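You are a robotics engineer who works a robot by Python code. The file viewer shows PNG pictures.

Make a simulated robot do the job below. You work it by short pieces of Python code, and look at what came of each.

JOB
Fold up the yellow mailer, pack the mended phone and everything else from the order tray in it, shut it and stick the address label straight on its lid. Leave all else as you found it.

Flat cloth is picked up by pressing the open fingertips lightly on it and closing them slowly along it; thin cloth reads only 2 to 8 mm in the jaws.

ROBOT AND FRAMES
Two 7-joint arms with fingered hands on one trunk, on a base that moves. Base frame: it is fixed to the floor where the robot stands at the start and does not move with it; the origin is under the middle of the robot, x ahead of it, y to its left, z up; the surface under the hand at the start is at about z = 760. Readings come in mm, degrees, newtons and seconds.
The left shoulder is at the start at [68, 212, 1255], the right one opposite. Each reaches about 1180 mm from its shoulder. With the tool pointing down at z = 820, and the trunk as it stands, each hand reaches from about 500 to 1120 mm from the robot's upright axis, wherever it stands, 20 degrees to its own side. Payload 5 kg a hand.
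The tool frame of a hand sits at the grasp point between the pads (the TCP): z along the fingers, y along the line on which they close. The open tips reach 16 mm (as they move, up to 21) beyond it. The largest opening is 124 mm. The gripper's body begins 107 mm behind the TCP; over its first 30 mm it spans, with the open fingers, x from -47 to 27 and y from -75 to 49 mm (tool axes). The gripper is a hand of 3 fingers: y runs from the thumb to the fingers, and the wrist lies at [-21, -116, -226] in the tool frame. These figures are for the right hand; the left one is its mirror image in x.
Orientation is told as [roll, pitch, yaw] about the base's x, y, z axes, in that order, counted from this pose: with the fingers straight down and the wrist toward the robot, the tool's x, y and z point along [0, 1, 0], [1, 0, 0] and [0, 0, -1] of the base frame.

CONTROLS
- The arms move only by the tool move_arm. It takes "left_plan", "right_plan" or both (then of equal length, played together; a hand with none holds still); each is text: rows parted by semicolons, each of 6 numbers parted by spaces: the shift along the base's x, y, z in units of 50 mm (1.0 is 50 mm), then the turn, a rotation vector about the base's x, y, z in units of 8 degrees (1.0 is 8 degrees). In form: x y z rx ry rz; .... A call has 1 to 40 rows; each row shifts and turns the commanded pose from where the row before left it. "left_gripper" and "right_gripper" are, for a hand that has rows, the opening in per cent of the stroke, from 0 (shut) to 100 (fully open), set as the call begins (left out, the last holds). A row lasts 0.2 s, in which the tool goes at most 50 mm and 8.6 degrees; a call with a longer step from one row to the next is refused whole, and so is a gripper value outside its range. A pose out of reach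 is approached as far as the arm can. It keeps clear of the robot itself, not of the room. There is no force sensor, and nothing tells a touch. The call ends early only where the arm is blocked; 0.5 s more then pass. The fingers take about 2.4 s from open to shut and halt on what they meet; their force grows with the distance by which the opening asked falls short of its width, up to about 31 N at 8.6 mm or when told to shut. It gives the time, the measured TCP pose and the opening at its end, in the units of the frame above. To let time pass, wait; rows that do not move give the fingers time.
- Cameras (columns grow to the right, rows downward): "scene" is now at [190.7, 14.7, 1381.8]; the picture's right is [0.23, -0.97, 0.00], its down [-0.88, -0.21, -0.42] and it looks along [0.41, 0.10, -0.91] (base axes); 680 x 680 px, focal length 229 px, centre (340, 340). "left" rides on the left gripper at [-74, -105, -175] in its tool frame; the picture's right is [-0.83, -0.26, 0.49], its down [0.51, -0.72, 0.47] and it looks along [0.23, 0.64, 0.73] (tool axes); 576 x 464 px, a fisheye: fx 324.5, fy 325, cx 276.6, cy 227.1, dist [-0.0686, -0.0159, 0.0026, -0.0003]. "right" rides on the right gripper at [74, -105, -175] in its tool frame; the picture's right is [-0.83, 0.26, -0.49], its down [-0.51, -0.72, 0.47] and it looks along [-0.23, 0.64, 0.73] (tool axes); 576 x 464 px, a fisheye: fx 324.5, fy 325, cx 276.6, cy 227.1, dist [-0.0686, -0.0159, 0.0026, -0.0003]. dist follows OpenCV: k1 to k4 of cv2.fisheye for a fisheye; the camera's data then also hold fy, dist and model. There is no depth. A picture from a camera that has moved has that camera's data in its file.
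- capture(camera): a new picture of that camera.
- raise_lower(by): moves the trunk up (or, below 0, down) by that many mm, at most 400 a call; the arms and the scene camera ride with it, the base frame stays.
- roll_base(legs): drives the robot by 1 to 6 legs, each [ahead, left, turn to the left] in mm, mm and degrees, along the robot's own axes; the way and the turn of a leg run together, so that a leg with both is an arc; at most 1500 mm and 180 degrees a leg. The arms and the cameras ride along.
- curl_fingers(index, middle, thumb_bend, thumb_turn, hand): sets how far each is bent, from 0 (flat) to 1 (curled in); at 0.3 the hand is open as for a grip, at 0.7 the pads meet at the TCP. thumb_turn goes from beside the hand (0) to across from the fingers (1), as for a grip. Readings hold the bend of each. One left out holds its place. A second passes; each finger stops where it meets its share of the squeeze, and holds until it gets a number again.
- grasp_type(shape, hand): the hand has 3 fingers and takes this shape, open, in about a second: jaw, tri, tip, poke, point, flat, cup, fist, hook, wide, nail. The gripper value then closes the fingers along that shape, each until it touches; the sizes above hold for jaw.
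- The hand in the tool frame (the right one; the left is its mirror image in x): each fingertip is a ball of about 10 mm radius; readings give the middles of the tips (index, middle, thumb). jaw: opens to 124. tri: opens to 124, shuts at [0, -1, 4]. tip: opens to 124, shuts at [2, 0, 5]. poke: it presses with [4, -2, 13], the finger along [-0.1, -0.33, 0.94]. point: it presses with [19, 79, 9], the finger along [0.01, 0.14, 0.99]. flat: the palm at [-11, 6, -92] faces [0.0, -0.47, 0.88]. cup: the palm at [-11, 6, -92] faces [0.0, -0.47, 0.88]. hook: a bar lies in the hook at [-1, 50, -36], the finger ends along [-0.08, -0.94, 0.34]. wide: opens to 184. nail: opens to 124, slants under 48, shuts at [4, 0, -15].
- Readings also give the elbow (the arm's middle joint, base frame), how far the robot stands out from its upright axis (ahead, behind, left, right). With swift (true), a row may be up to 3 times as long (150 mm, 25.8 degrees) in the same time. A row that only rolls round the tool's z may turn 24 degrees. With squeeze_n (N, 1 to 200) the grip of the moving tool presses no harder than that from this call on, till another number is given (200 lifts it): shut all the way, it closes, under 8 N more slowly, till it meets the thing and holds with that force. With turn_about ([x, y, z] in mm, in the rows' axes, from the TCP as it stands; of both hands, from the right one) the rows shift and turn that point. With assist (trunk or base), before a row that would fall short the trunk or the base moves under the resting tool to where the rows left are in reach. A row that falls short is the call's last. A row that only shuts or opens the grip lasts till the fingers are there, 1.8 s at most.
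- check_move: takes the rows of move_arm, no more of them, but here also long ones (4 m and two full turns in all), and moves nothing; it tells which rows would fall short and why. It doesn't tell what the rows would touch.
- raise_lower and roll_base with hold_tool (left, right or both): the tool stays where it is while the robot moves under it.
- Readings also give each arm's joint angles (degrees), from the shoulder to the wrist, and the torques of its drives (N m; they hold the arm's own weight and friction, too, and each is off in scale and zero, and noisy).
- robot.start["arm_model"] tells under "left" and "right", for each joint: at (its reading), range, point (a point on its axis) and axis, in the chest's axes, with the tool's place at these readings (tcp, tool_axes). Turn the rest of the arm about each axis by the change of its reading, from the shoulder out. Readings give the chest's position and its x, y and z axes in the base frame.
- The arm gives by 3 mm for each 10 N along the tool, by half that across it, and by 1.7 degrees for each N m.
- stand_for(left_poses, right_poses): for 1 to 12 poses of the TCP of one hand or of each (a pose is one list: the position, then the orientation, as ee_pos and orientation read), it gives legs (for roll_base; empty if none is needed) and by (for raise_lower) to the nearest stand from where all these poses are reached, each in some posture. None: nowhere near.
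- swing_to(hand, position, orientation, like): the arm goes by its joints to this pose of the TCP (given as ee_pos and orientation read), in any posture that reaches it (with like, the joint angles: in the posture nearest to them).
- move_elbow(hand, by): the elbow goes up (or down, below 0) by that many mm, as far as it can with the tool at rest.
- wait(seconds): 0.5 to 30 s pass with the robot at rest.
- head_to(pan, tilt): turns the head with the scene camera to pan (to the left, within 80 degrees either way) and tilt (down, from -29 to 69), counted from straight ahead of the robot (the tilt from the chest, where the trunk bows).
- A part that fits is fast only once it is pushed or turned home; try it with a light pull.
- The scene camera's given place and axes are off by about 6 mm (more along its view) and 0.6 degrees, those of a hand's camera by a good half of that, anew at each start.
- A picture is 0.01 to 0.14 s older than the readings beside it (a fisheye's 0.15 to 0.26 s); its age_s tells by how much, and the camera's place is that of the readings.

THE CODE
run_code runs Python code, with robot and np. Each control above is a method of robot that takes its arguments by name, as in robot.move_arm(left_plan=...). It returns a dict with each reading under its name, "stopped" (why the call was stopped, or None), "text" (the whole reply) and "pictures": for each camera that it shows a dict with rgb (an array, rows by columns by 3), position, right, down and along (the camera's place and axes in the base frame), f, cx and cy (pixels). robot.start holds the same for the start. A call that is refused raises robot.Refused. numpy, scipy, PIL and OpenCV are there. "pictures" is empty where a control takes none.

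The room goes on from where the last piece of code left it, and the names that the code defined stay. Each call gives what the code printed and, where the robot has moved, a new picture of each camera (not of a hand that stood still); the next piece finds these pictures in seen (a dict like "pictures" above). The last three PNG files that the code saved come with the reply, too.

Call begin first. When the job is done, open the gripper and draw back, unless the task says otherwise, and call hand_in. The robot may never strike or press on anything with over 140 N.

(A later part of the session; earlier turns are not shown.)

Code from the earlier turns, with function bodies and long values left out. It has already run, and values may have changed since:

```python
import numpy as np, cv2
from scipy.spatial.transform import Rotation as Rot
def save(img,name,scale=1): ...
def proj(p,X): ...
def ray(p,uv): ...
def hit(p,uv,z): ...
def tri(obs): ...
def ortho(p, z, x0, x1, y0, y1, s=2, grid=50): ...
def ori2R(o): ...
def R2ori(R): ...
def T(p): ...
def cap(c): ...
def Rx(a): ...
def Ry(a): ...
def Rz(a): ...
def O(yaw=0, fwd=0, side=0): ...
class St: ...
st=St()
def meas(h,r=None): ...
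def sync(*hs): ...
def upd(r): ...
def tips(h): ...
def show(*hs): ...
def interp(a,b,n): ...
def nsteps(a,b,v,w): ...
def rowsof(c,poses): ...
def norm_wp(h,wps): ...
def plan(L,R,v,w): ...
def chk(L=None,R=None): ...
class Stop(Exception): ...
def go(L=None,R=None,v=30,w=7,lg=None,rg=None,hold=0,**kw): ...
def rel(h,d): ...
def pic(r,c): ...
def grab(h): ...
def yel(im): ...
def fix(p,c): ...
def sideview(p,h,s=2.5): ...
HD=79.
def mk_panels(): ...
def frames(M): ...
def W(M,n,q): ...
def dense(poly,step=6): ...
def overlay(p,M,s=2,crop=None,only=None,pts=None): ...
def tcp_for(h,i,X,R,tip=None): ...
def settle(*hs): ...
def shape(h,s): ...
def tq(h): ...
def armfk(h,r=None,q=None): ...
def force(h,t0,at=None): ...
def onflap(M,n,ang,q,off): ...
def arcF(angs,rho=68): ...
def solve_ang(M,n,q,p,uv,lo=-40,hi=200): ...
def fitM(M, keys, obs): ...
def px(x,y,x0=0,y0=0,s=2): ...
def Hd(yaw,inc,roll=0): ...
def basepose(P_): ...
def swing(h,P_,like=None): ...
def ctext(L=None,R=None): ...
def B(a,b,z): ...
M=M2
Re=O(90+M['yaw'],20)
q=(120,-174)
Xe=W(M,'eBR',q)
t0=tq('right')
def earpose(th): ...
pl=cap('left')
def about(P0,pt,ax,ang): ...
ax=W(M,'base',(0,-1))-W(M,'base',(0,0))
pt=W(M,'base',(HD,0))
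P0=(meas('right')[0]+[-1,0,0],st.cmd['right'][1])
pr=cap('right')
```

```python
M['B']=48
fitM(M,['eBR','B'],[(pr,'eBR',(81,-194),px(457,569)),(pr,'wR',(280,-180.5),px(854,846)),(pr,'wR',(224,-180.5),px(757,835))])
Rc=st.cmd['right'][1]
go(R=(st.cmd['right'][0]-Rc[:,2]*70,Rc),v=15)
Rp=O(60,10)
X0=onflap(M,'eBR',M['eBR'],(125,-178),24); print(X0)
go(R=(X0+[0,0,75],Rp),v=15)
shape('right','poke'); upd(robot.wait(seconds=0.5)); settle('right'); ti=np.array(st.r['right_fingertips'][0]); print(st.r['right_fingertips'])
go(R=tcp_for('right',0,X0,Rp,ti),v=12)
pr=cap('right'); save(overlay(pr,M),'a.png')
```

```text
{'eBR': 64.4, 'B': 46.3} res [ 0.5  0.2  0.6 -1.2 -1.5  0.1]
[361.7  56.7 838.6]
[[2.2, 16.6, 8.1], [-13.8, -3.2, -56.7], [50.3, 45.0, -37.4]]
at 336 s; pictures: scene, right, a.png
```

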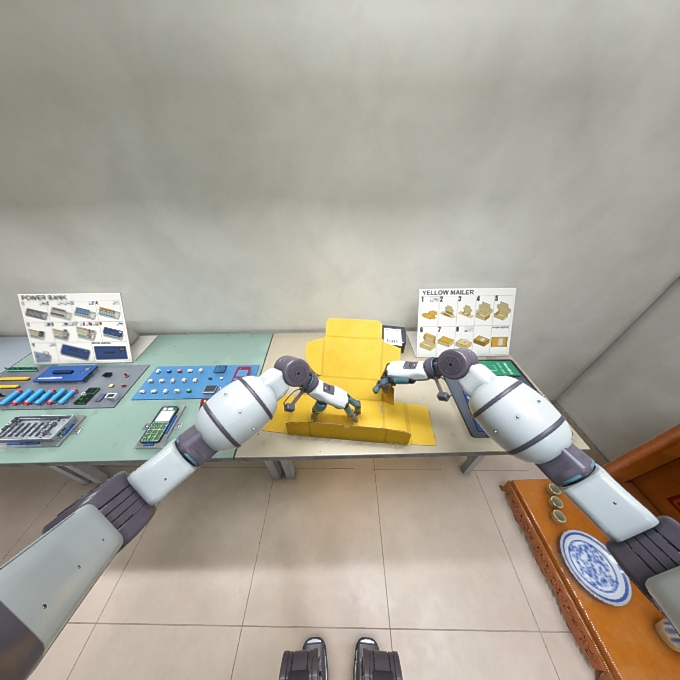

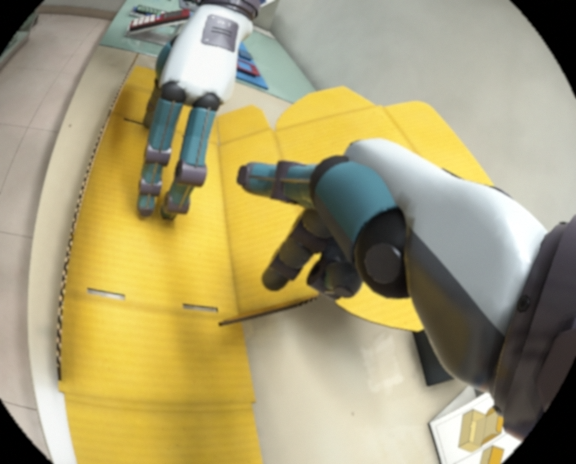

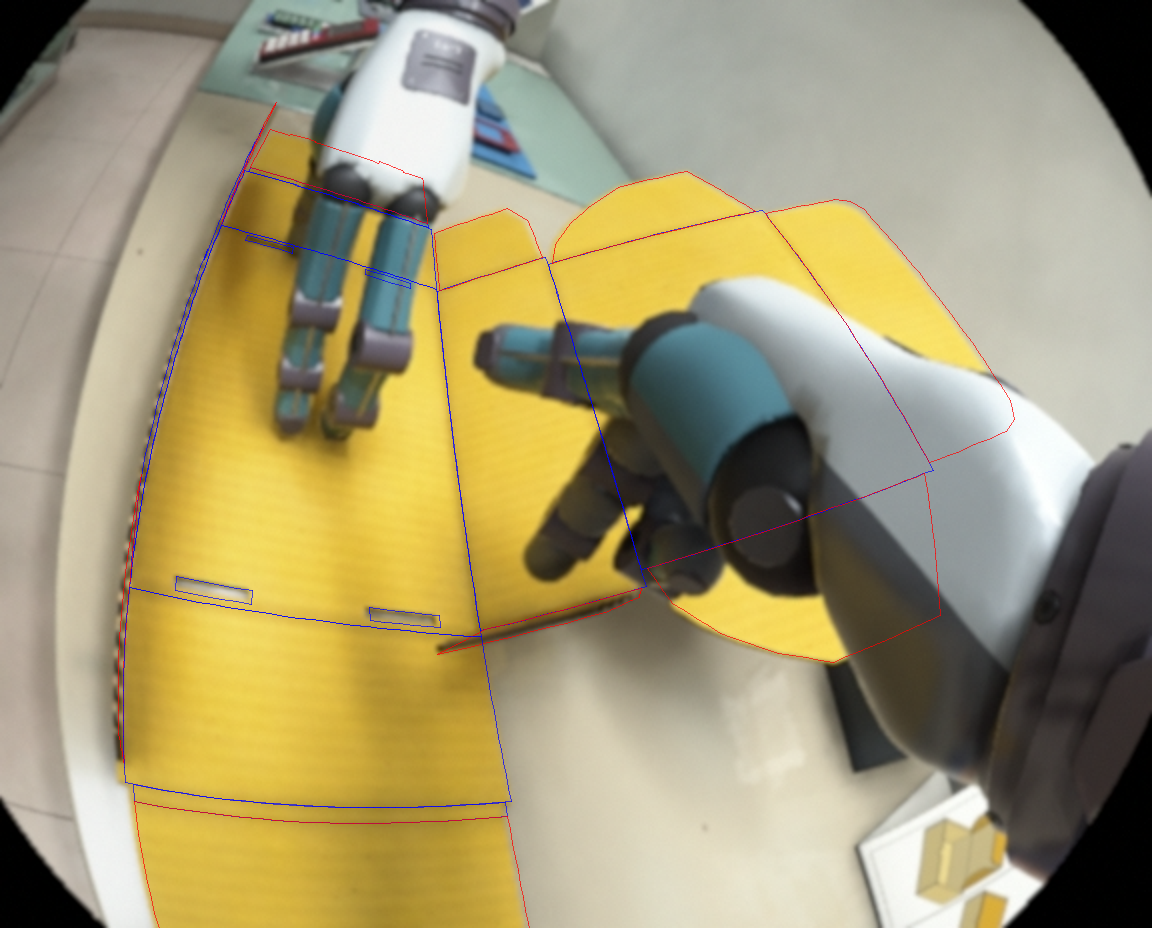

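```python
upd(robot.wait(seconds=0.5)); ti=np.array(st.r['right_fingertips'][0]); print(st.r['right_fingertips'])
t0=tq('right')
q=(115,-180)
go(R=[tcp_for('right',0,onflap(M,'eBR',a,q,11),Rp,ti) for a in (64,50,35,20,10,0,-6)],v=7,hold=6)
print(force('right',t0),tips('right')[0],st.r['right_fingertips'])
ims=[overlay(cap('right'),dict(M,eBR=0),crop=(140,150,460,464))]
go(R=[tcp_for('right',0,onflap(M,'eBR',a,q,o),Rp,ti) for a,o in ((10,11),(25,11),(35,15),(40,30))],v=7,hold=2)
go(R=rel('right',[0,-10,40]),v=15)
pr=cap('right')
ims+=[overlay(pr,dict(M,eBR=30),crop=(140,150,460,464))]
save(np.hstack(ims),'a.png')
```

```text
[[2.3, 14.9, 6.9], [-13.8, -3.2, -56.7], [50.4, 44.6, -36.7]]
[ 2.3  2.9 -4.2] [387.6  -9.7 792.4] [[2.5, 6.9, 6.0], [-13.8, -3.2, -56.7], [50.4, 44.6, -36.7]]
at 348 s; pictures: scene, right, a.png
```

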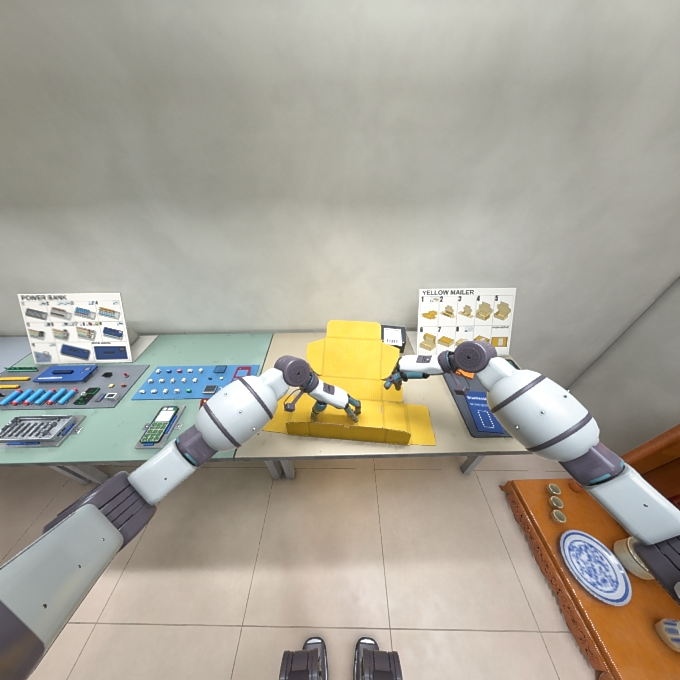

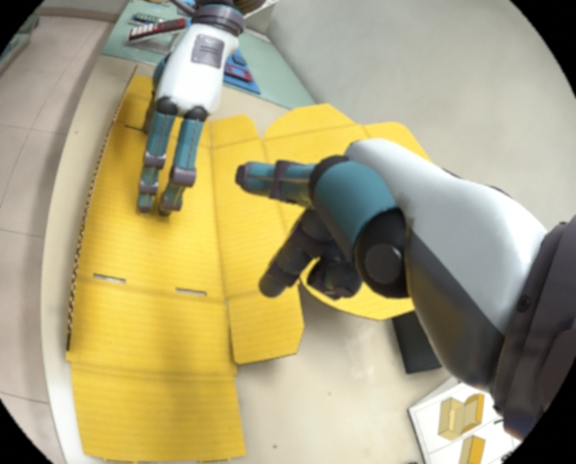

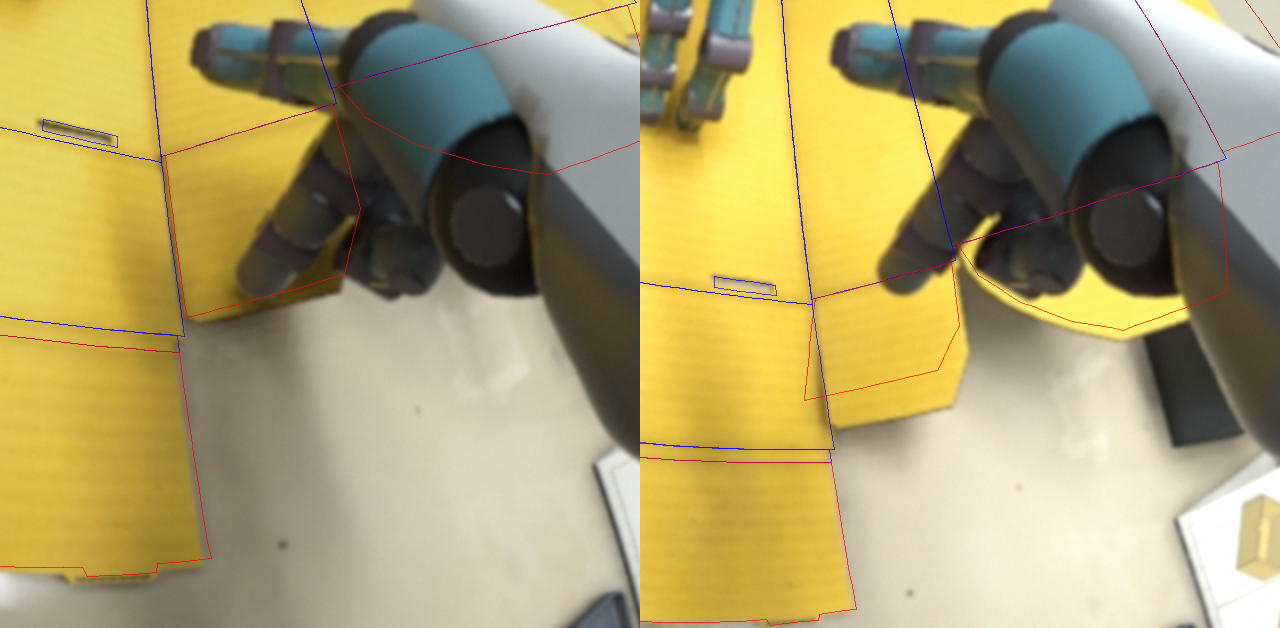

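```python
M['eBR']=15; M['B']=43
fitM(M,['eBR','B'],[(pr,'eBR',(81,-194),px(832-640,428,140,150)),(pr,'eBR',(140,-194),px(953-640,406,140,150)),(pr,'wR',(224,-180.5),px(1122-640,340,140,150))])
go(L=[rel('left',[0,0,15]),rel('left',[0,0,40])],v=8)
go(L=(B(-17,5,805),O(-90+M['yaw'],0)),R=([380,-90,900],O(70,15)),v=15)
shape('left','jaw'); shape('right','flat')
go(L=[(B(-17,5,781),None),(B(-17,5,766),None)],v=6,hold=1)
tm=np.array(st.r['right_fingertips'][1]); print(tm)
def Rb(th): return Hd(97+M['yaw'],20,165-(th-43)*0.5)
go(R=[tcp_for('right',1,[400,-50,900],Hd(80,22,70),tm),tcp_for('right',1,[430,-50,860],Rb(43),tm)],v=20)
go(R=tcp_for('right',1,onflap(M,'B',M['B'],(140,-225),-20),Rb(43),tm),v=15)
settle('right'); show()
```

```text
{'eBR': 8.3, 'B': 41.0} res [-0.7  0.9  1.7 -0.7 -0.8 -0.6]
[-15.2 131.4 -23.9]
left pos [290.4 193.9 776.3] err [-0.3  2.1 10.3] rerr [-1.7 -0.6 -0.2] gap 121.5 tips [[276.1, 124.8, 774.2], [300.2, 119.9, 774.4], [296.9, 266.4, 772.6]] q [51.7, 26.3, -49.6, 93.6, 71.3, -72.0, -52.6] elb [ -1.2 613.5 969. ]
right pos [ 417.1 -108.4  909.3] err [0. 0. 0.] rerr [0. 0. 0.] gap 0.0 tips [[454.9, -61.6, 801.7], [425.4, -53.0, 787.1], [489.3, -108.4, 834.7]] q [64.4, 31.2, -36.3, 26.4, 129.5, -108.9, 52.3] elb [  55.9 -229.9 1052.2]
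at 367 s; pictures: scene, right, left
```

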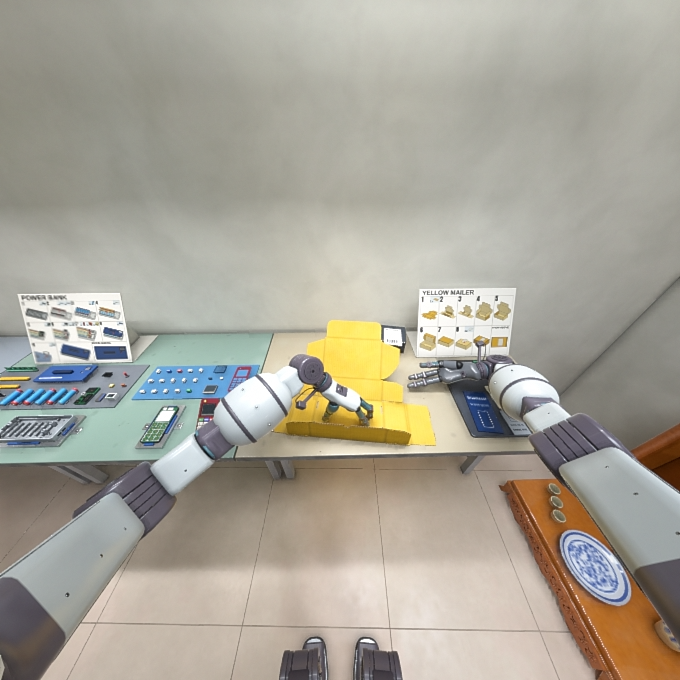

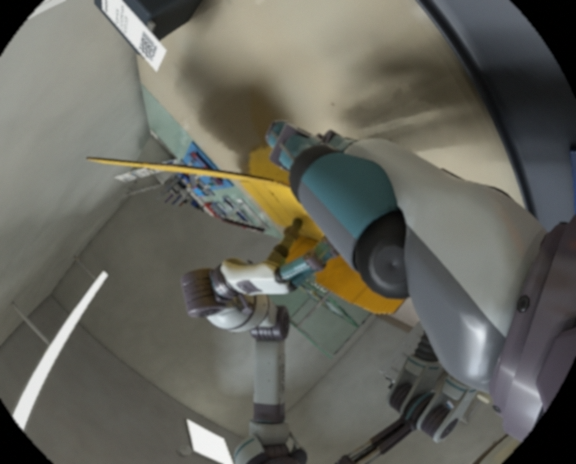

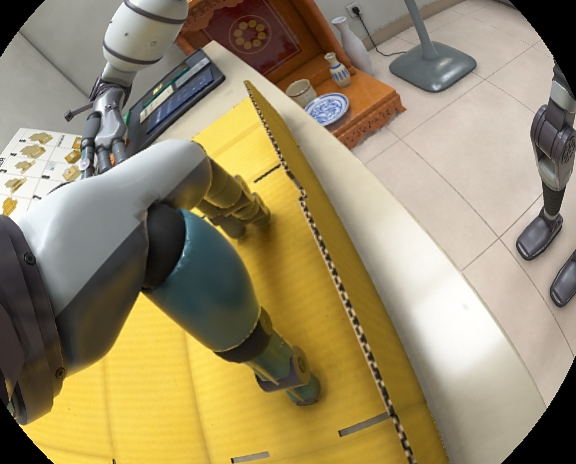

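```python
def Rb(th): return Hd(97+M['yaw'],18,170-(th-41)*0.45)
def arcB(L_): return [tcp_for('right',1,onflap(M,'B',a,(141,b),o),Rb(a),tm) for a,b,o in L_]
pathB=[(41,-160,-18),(41,-106,-15),(50,-104,-11),(60,-100,-11),(70,-92,-11),(82,-85,-11),(95,-80,-11),(105,-80,-11),(115,-80,-11),(126,-80,-11)]
ctext(R=arcB(pathB))
go(R=arcB(pathB[:2]),v=10,hold=1); t0=tq('right')
for s_ in (pathB[2:4],pathB[4:7]):
    go(R=arcB(s_),v=6,hold=1); print(s_[-1],force('right',t0,tips('right')[1]),tips('right')[1]-onflap(M,'B',s_[-1][0],(141,s_[-1][1]),-11))
pr=cap('right'); save(overlay(pr,dict(M,B=95)),'a.png')
```

```text
every row is in reach
(60, -100, -11) [ 0.9 -0.2 -2.3] [1.2 1.3 0.9]
(95, -80, -11) [ 2.6  0.3 -2. ] [ 1.9 -2.7 -3.1]
at 375 s; pictures: scene, right, left, a.png
```

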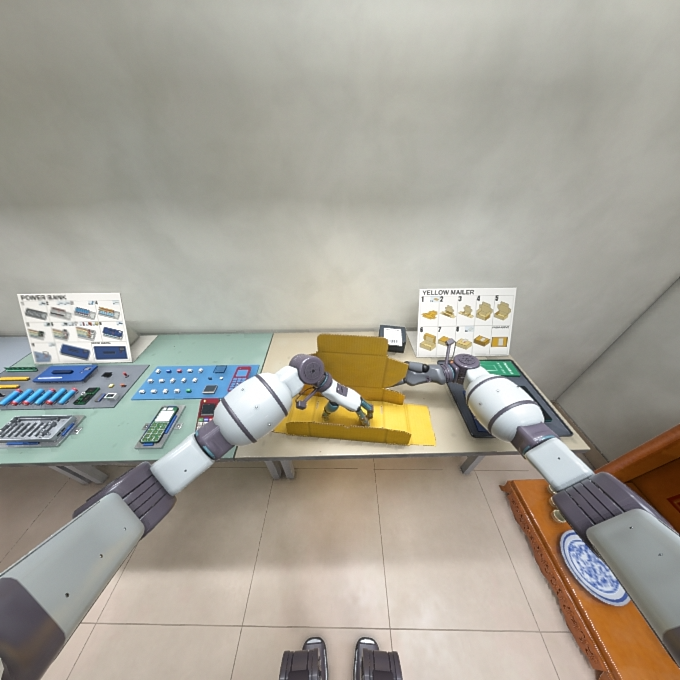

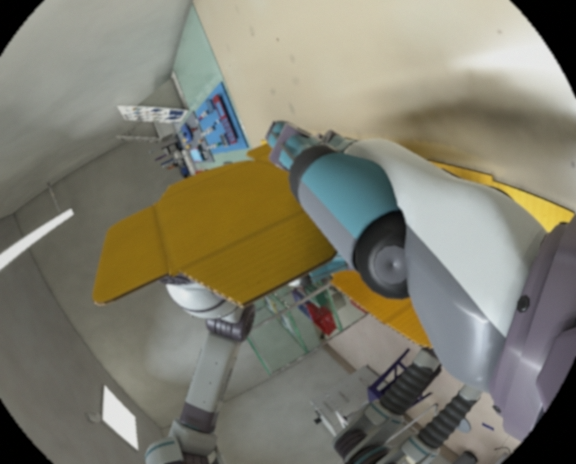

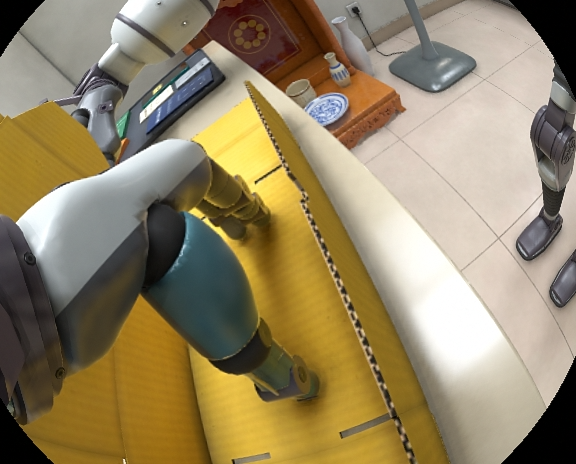

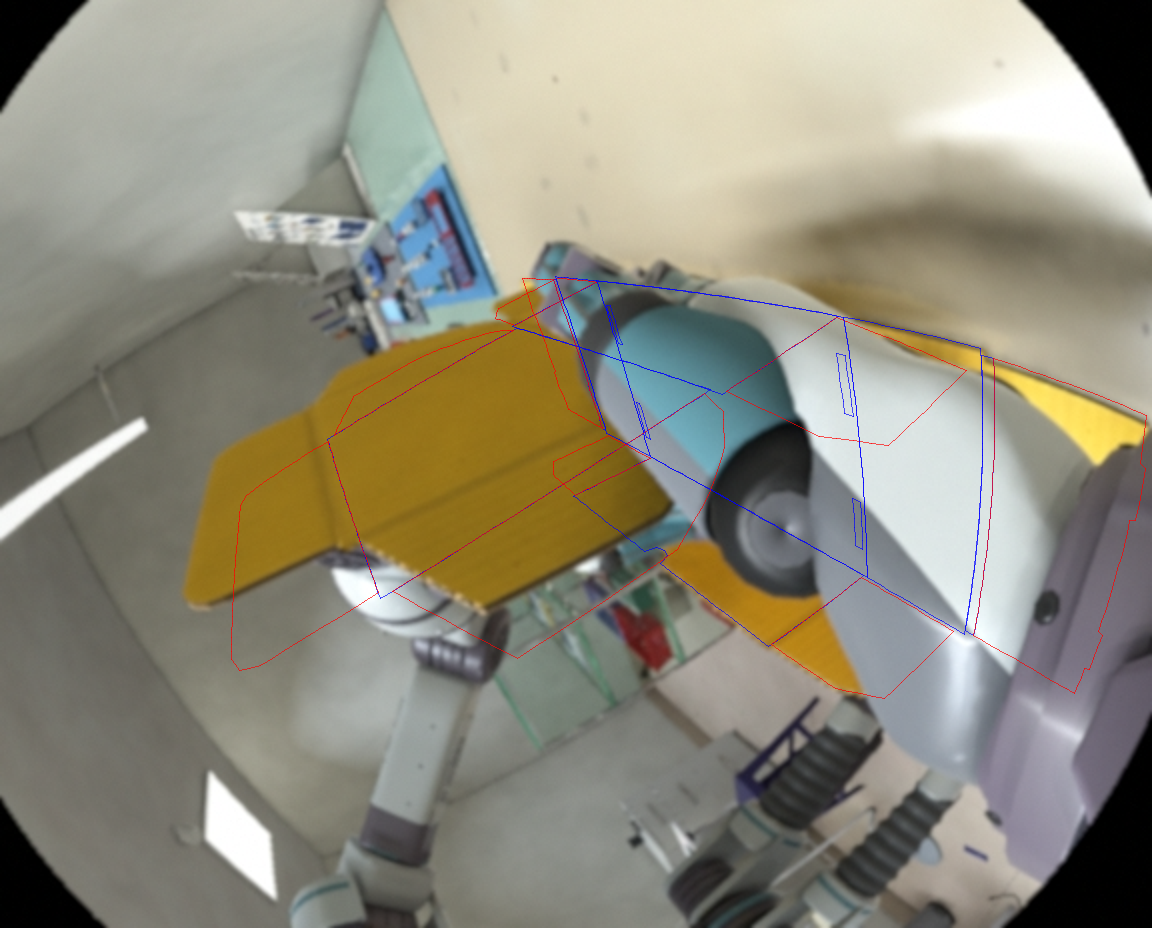

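```python
for a in (105,113,121,128):
    go(R=arcB([(a,-80,-11)]),v=5,hold=1); f=force('right',t0,tips('right')[1]); print(a,f,tips('right')[1]-onflap(M,'B',a,(141,-80),-11))
    if np.linalg.norm(f)>16: break
pl=cap('left'); pr=cap('right')
save(overlay(pl,dict(M,B=124,lid=-45)),'a.png')
```

```text
105 [ 2.3  1.6 -1.2] [ 3.4 -0.9  0.7]
113 [7.  0.6 0.6] [ 9.9 -1.3  2. ]
121 [ 9.1 -0.7  3.5] [10.1 -2.2  5. ]
128 [12.   2.3  4.4] [12.2 -0.7  8. ]
at 382 s; pictures: scene, right, a.png
```

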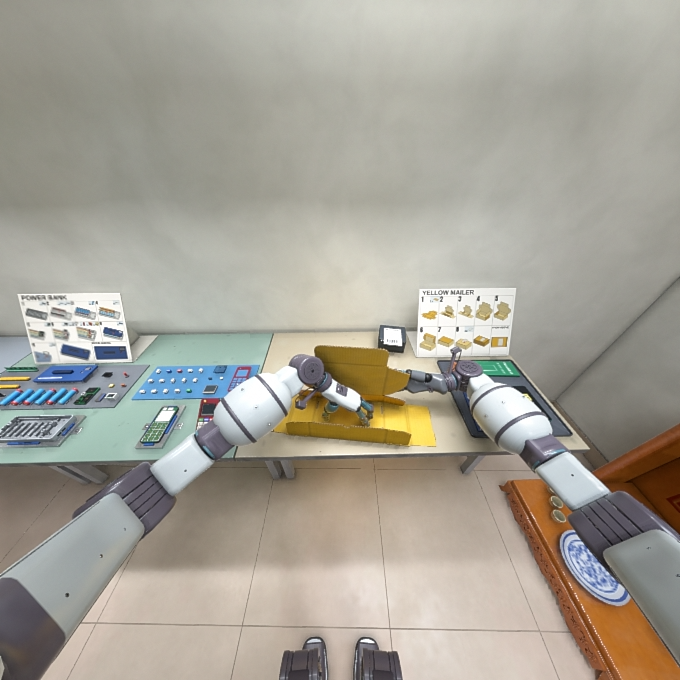

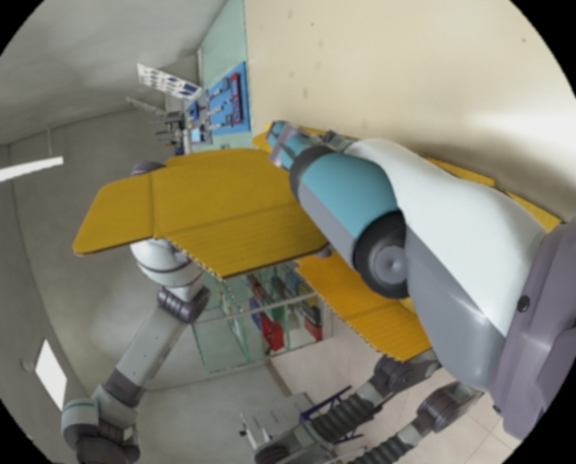

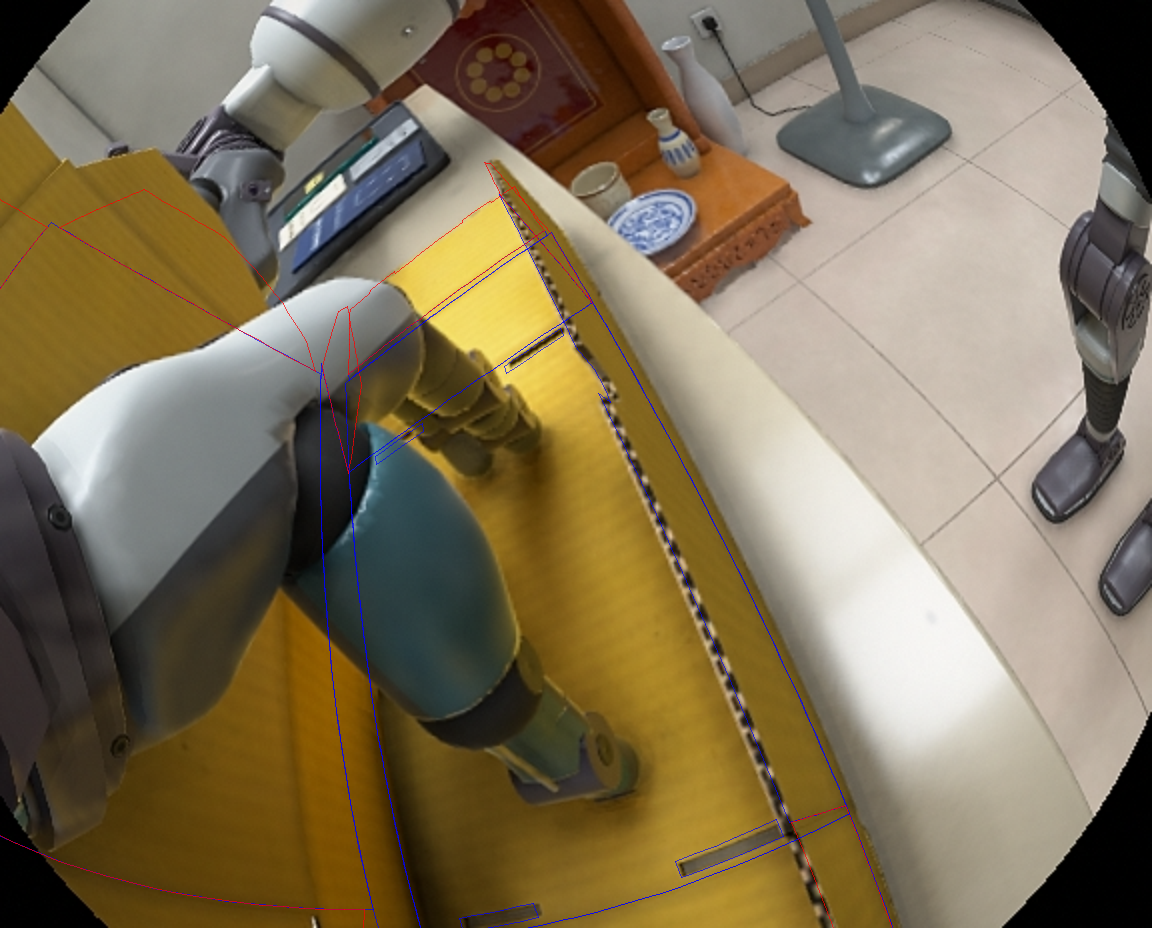

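```python
M3=dict(M,B=113,lid=-25)
fitM(M3,['B','lid','tuck','wR'],[(pl,'lid',(305,-111.5),px(75,167)),(pl,'wR',(280,-180.5),px(158,149)),(pl,'B',(156,118),px(315,920)),(pr,'wR',(280,-180.5),(222,276)),(pr,'wR',(224,-180.5),(329,243)),(pr,'lid',(310,-109),(157,238)),(pr,'tuck',(379,-102),(76,251)),(pr,'tuck',(379,102),(102,186))])
save(np.hstack([overlay(pr,M3,crop=(0,80,450,400)),overlay(pl,M3,crop=(0,0,250,320))]),'a.png')
show()
```

```text
{'B': 108.7, 'lid': -12.7, 'tuck': -5.7, 'wR': 0.7} res [-0.2  0.7 -2.   1.1 -1.4  6.   5.  -0.3 -5.   0.6  4.3 -0.7 -0.7  0.1  3.1 -0.4]
left pos [289.  192.5 777.7] err [-1.7  0.6 11.7] rerr [-2.1 -0.5 -0.4] gap 111.5 tips [[274.5, 123.4, 776.1], [298.0, 118.3, 774.9], [295.8, 262.4, 774.4]] q [51.7, 26.3, -49.5, 93.6, 71.8, -72.0, -52.9] elb [ -7.6 611.1 966.9]
right pos [294.4  33.6 920.6] err [4.9 0.2 3.7] rerr [ 0.2 -2.9 -1.4] gap 0.0 tips [[377.9, 94.9, 853.9], [361.7, 100.7, 825.6], [394.8, 50.9, 901.2]] q [45.8, 36.3, -31.5, 70.0, 127.2, -91.6, 33.3] elb [ -59.8 -267.3  987. ]
at 382 s; pictures: a.png
```

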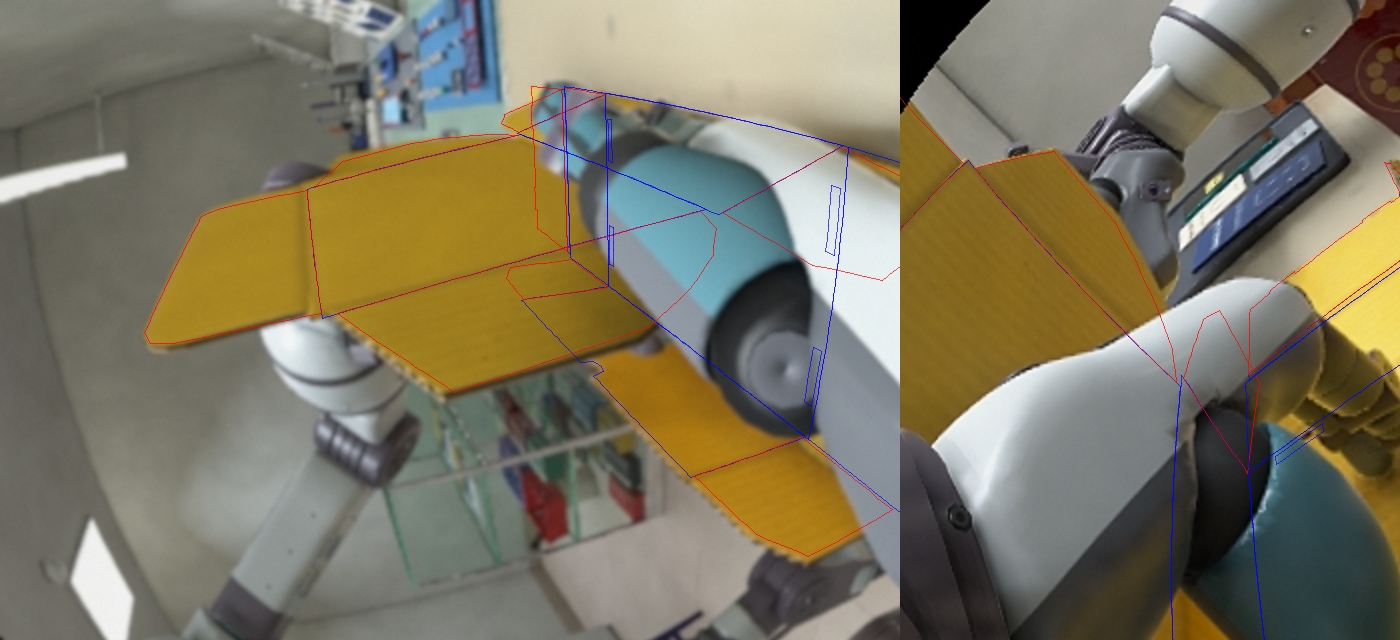

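```python
go(R=arcB([(115,-80,-11),(100,-80,-11),(85,-80,-11),(70,-85,-13),(62,-90,-20)]),v=7,hold=2)
go(L=[rel('left',[0,0,15]),rel('left',[0,0,110])],v=12)
Rf=O(M['yaw'],30)
Xf=W(M,'F',(-135,-35))
go(L=[(B(-70,10,900),O(-45,10)),(Xf+[-35,0,65],Rf)],v=20,lg=45)
settle('left'); show('left')
pl=cap('left'); pr=cap('right')
save(overlay(pl,dict(M,B=75)),'a.png')
```

```text
left pos [193.9 157.1 882.4] err [0. 0. 0.] rerr [0. 0. 0.] gap 55.4 tips [[227.9, 145.8, 895.7], [230.0, 168.3, 896.9], [162.1, 159.3, 860.1]] q [11.0, 11.0, -43.6, 130.2, -38.9, -64.4, 40.3] elb [-300.1  490.5  851.4]
at 395 s; pictures: scene, right, left, a.png
```

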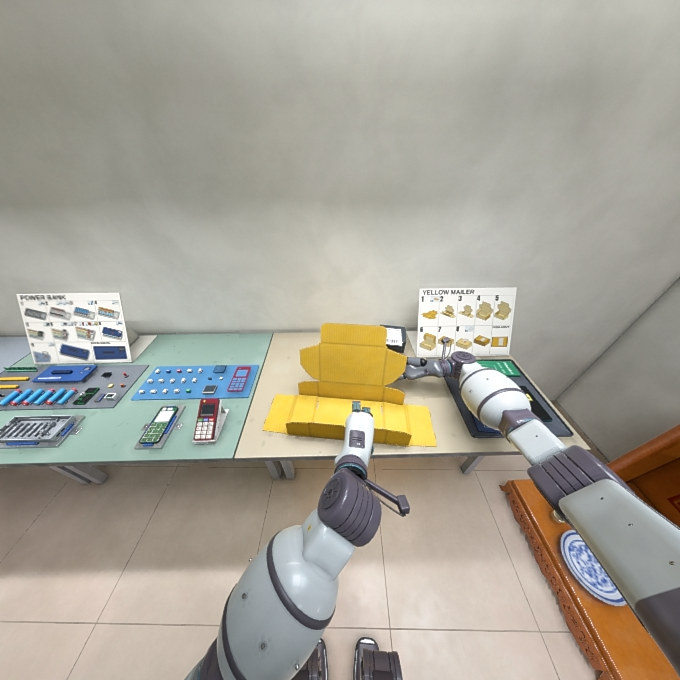

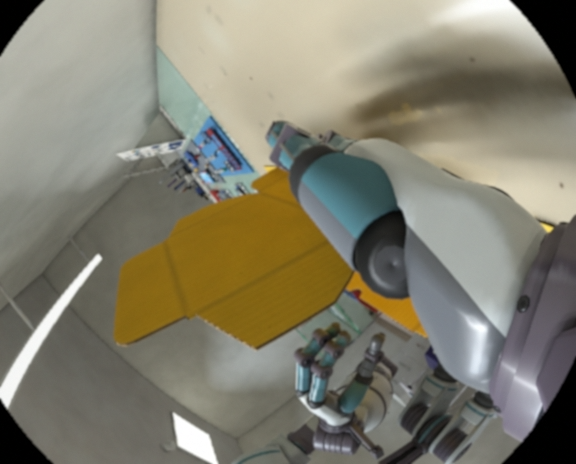

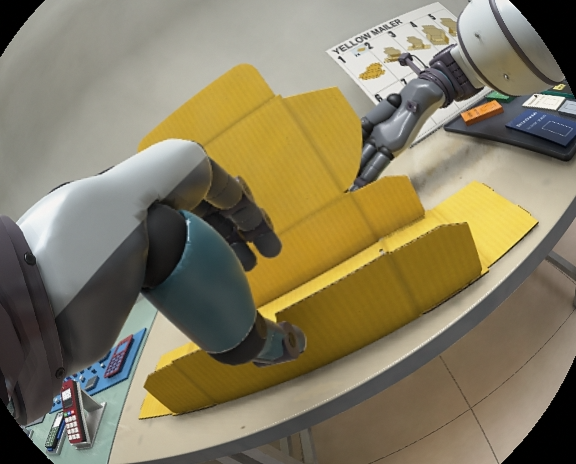

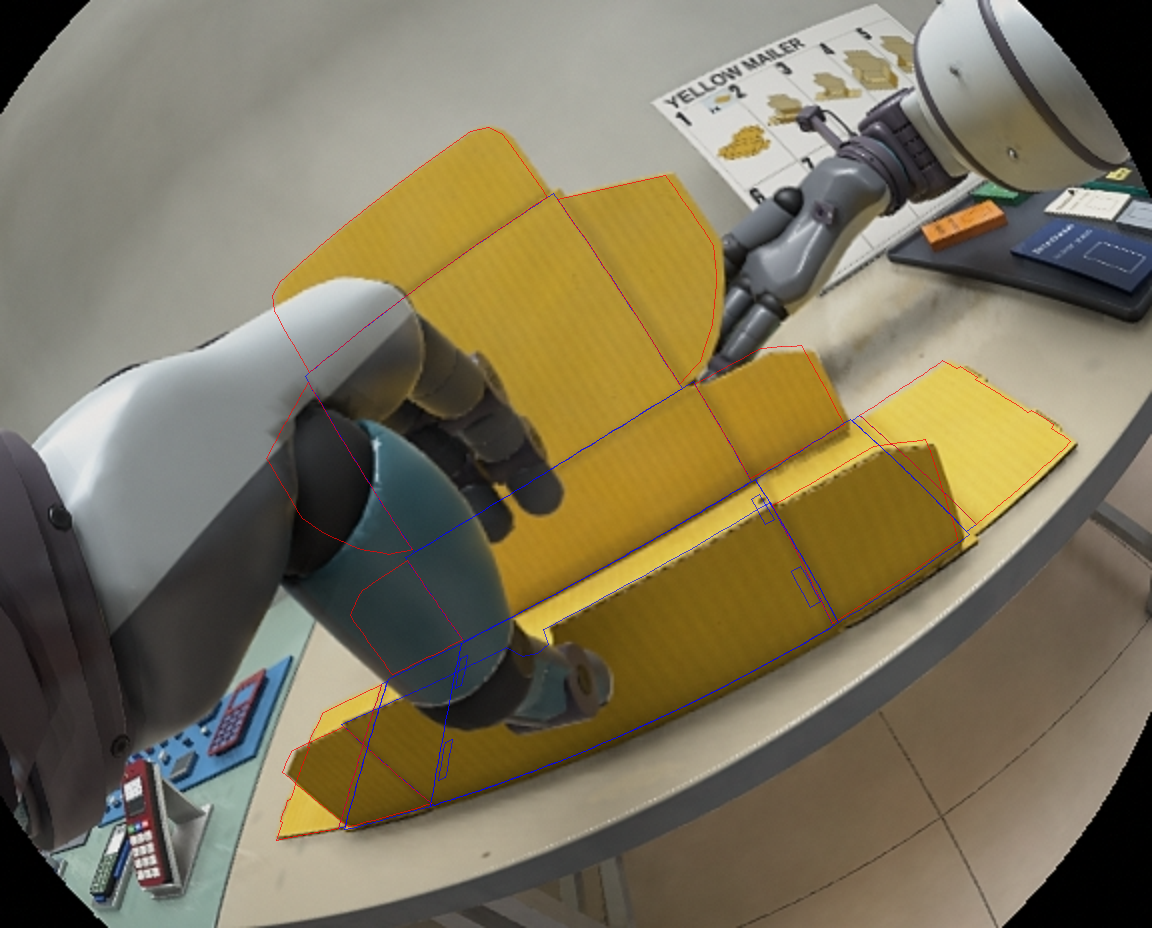

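```python
M['B']=75
Rl=O(-90+M['yaw']-5,0,40)
th_=np.array([0,-72,2.])
Xs=B(-79-14,25,779)
PL=(Xs-Rl@th_,Rl)
ctext(L=[(PL[0]+[-40,0,60],Rl),PL])
go(L=[rel('left',[-40,0,10]),(PL[0]+[-35,0,50],Rl)],v=20,lg=100)
go(L=[(PL[0]+[-15,0,0],Rl),PL],v=8,hold=2); show('left')
for a in ([70,80,90],[100,110],[118],[125],[129]):
    go(R=arcB([(x,-70,-11) for x in a]),v=5,hold=1); f=force('right',t0,tips('right')[1]); print(a,f,tips('right')[1]-onflap(M,'B',a[-1],(141,-70),-11))
    if np.linalg.norm(f)>12: break
pl=cap('left'); pr=cap('right')
save(overlay(pr,dict(M,B=125)),'a.png')
```

```text
every row is in reach
left pos [201.5 147.6 780.9] err [-1.4 -0.1  0.4] rerr [ 0.  -0.   0.1] gap 118.0 tips [[186.3, 79.0, 773.0], [204.9, 74.0, 786.6], [215.3, 218.7, 780.1]] q [57.0, 40.6, -82.3, 119.5, 19.3, -37.6, -22.9] elb [ -18.2  707.6 1026.6]
[70, 80, 90] [ 0.2  0.6 -1.6] [ 0.  -1.1 -1.1]
[100, 110] [ 1.5  0.9 -1.6] [ 0.8 -0.1  0.6]
[118] [ 2.2  1.  -1.1] [2.2 2.1 1.9]
[125] [2.  2.4 1. ] [1.  1.1 3.3]
[129] [ 1.9  2.  -0.3] [1.3 1.  1.6]
at 412 s; pictures: scene, right, left, a.png
```

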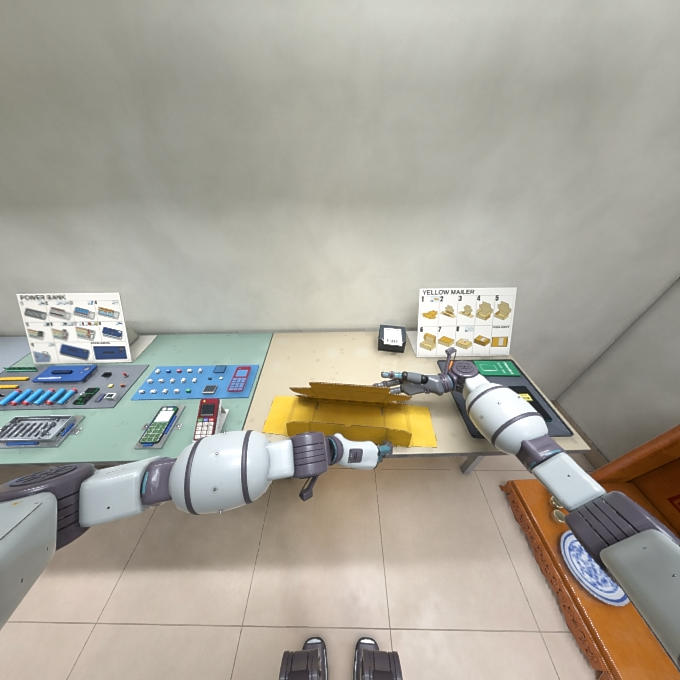

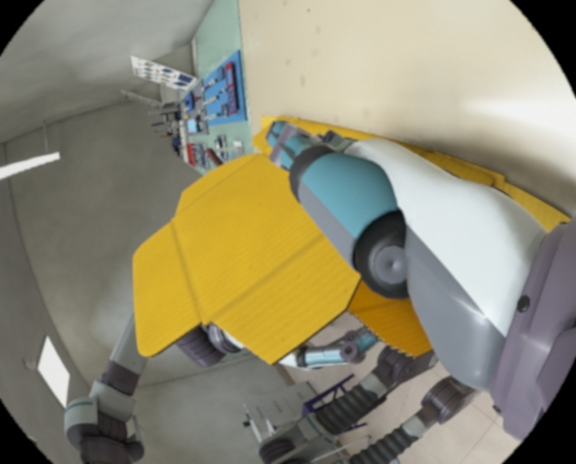

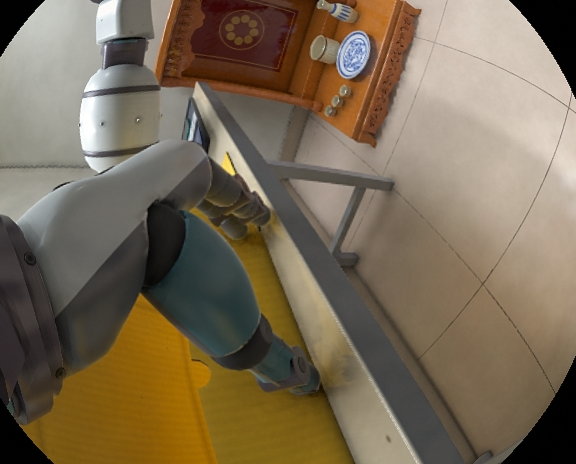

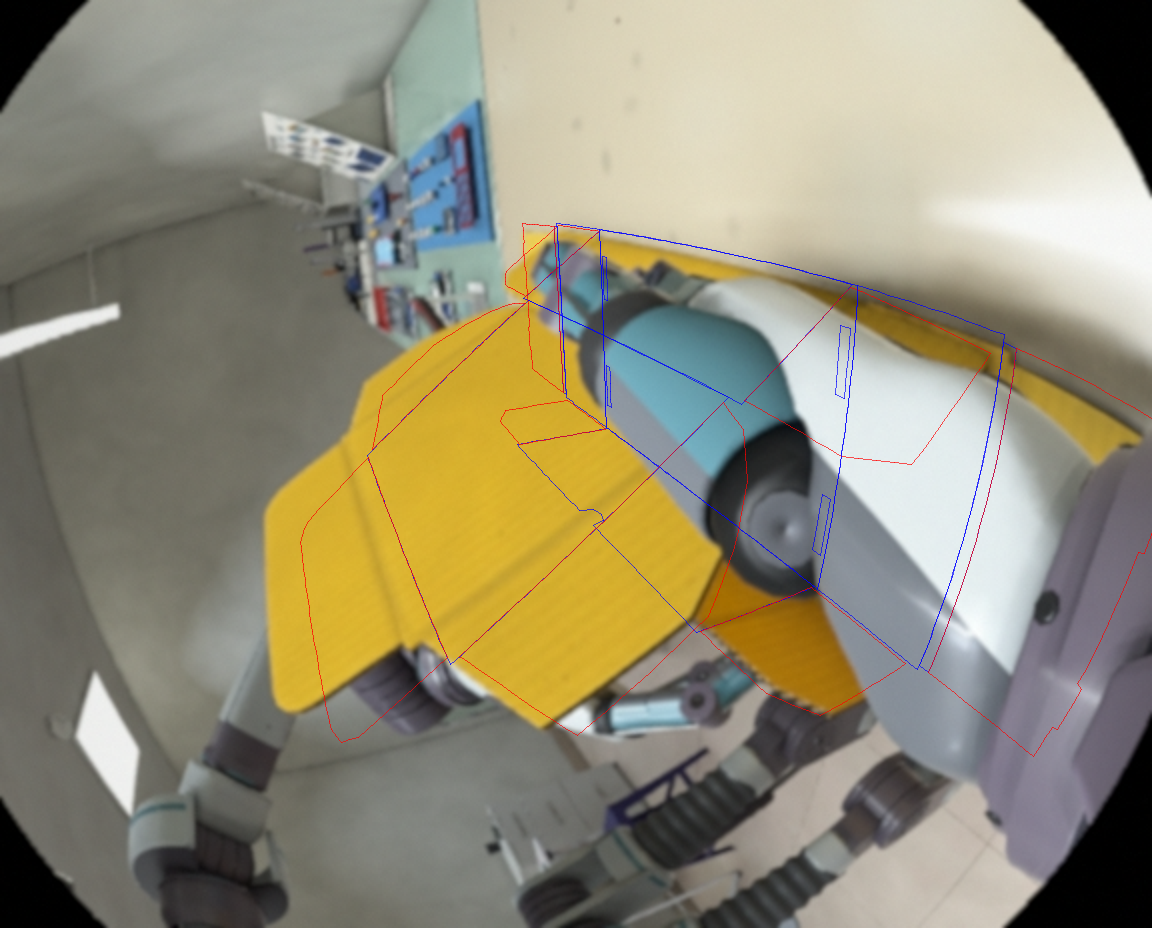

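```python
M3=dict(M,B=118)
fitM(M3,['u','yaw','B'],[(pr,'wR',(280,-180.5),px(544,728)),(pr,'wR',(224,-180.5),px(697,619)),(pr,'lid',(310,-109),px(405,646)),(pr,'tuck',(379,-102),px(281,710)),(pr,'tuck',(379,102),px(268,505)),(pr,'SR',(79,-201),px(1006,350)),(pr,'wL',(280,180.5),px(366,381))])
M.update(u=M3['u'],yaw=M3['yaw'])
dA=126-M3['B']
P1=st.cmd['right']; pt=W(M,'base',(HD,0)); ax=W(M,'base',(0,-1))-W(M,'base',(0,0))
X1=P1[0]+P1[1]@tm
def rotpt(X,a): return about((X,np.eye(3)),pt,ax,a)[0]
go(R=[tcp_for('right',1,rotpt(X1,a),P1[1],tm) for a in (dA/2,dA+1)],v=4,hold=2)
pr=cap('right'); ims=[overlay(pr,dict(M,B=126),crop=(100,100,576,400))]
go(R=[tcp_for('right',1,rotpt(X1,a),P1[1],tm) for a in (0,-12,-24,-36,-48)],v=6,hold=2)
pr=cap('right'); ims+=[overlay(pr,dict(M,B=90),crop=(0,100,476,400))]
save(np.vstack(ims),'a.png')
```

```text
{'u': 300.5, 'yaw': -5.4, 'B': 118.2} res [-2.6 -1.3 -5.1 -4.   1.8 -2.5  3.5  3.7  1.7 -0.5 -1.   3.6 -0.6 -0.2]
at 419 s; pictures: scene, right, left, a.png
```

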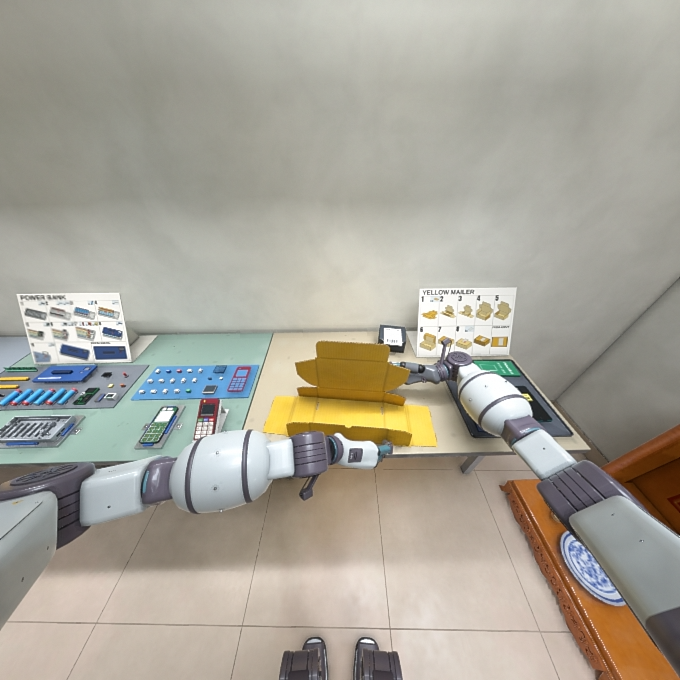

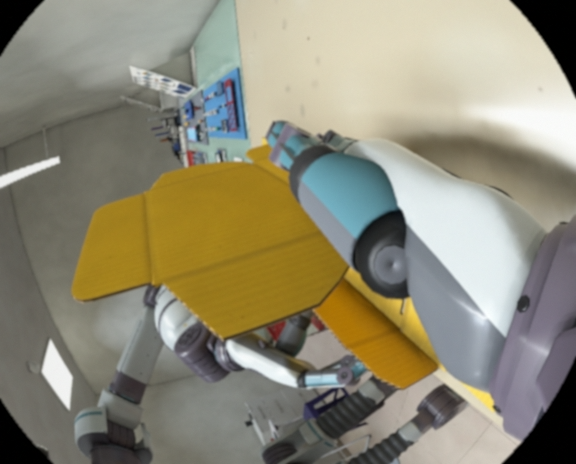

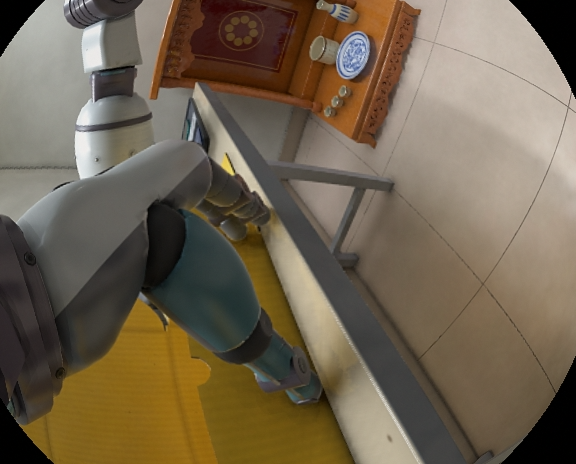

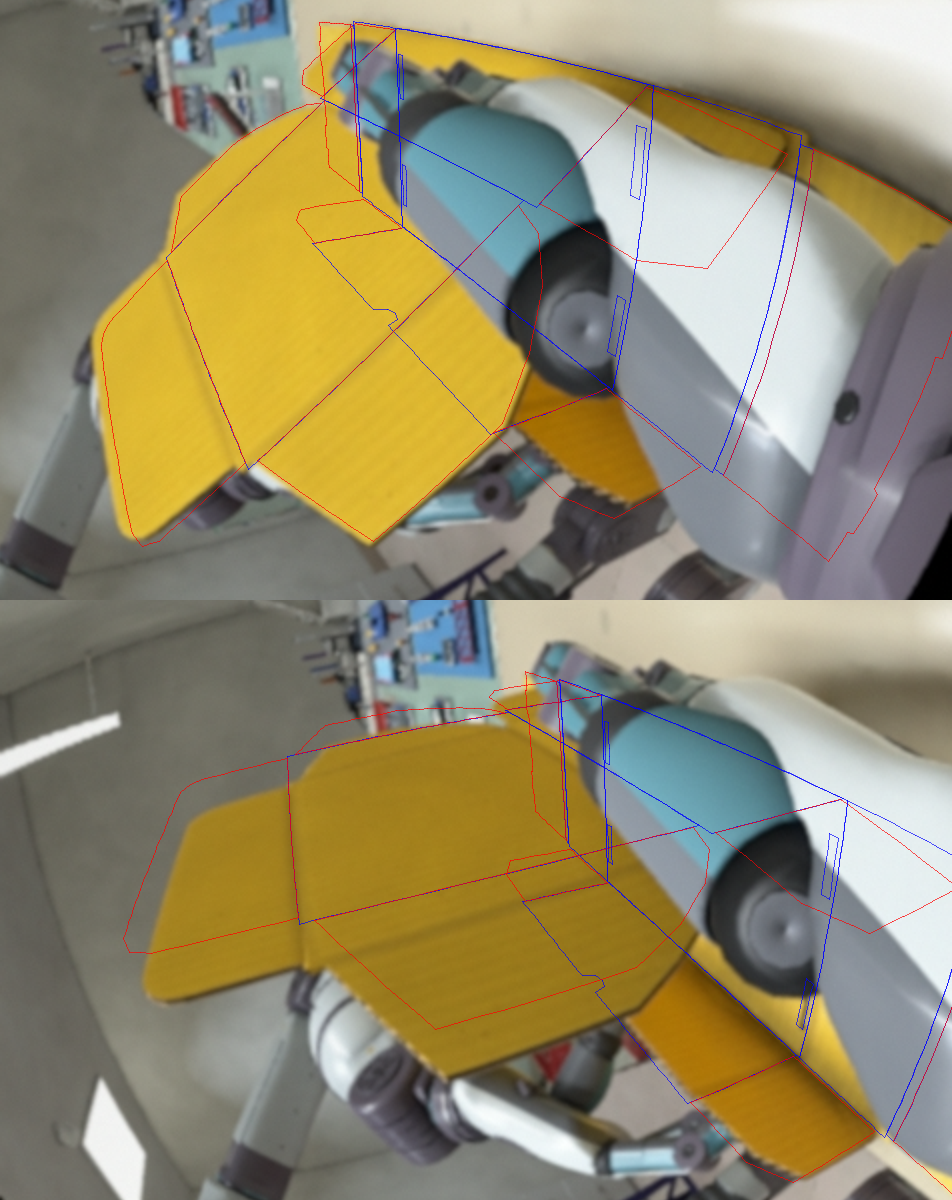

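```python
M['B']=97
go(R=[rel('right',[10,-130,20]),tcp_for('right',1,[400,-90,880],Hd(85,22,80),tm)],L=[rel('left',[-40,0,20]),rel('left',[-50,60,120])],v=20)
go(R=([385,-80,860],O(85,15)),L=([290,400,900],O(-75,10)),v=20)
shape('right','jaw')
pl=cap('left'); pr=cap('right')
save(overlay(pl,M),'a.png'); save(overlay(pr,M),'b.png')
```

```text
at 427 s; pictures: scene, right, left, a.png, b.png
```

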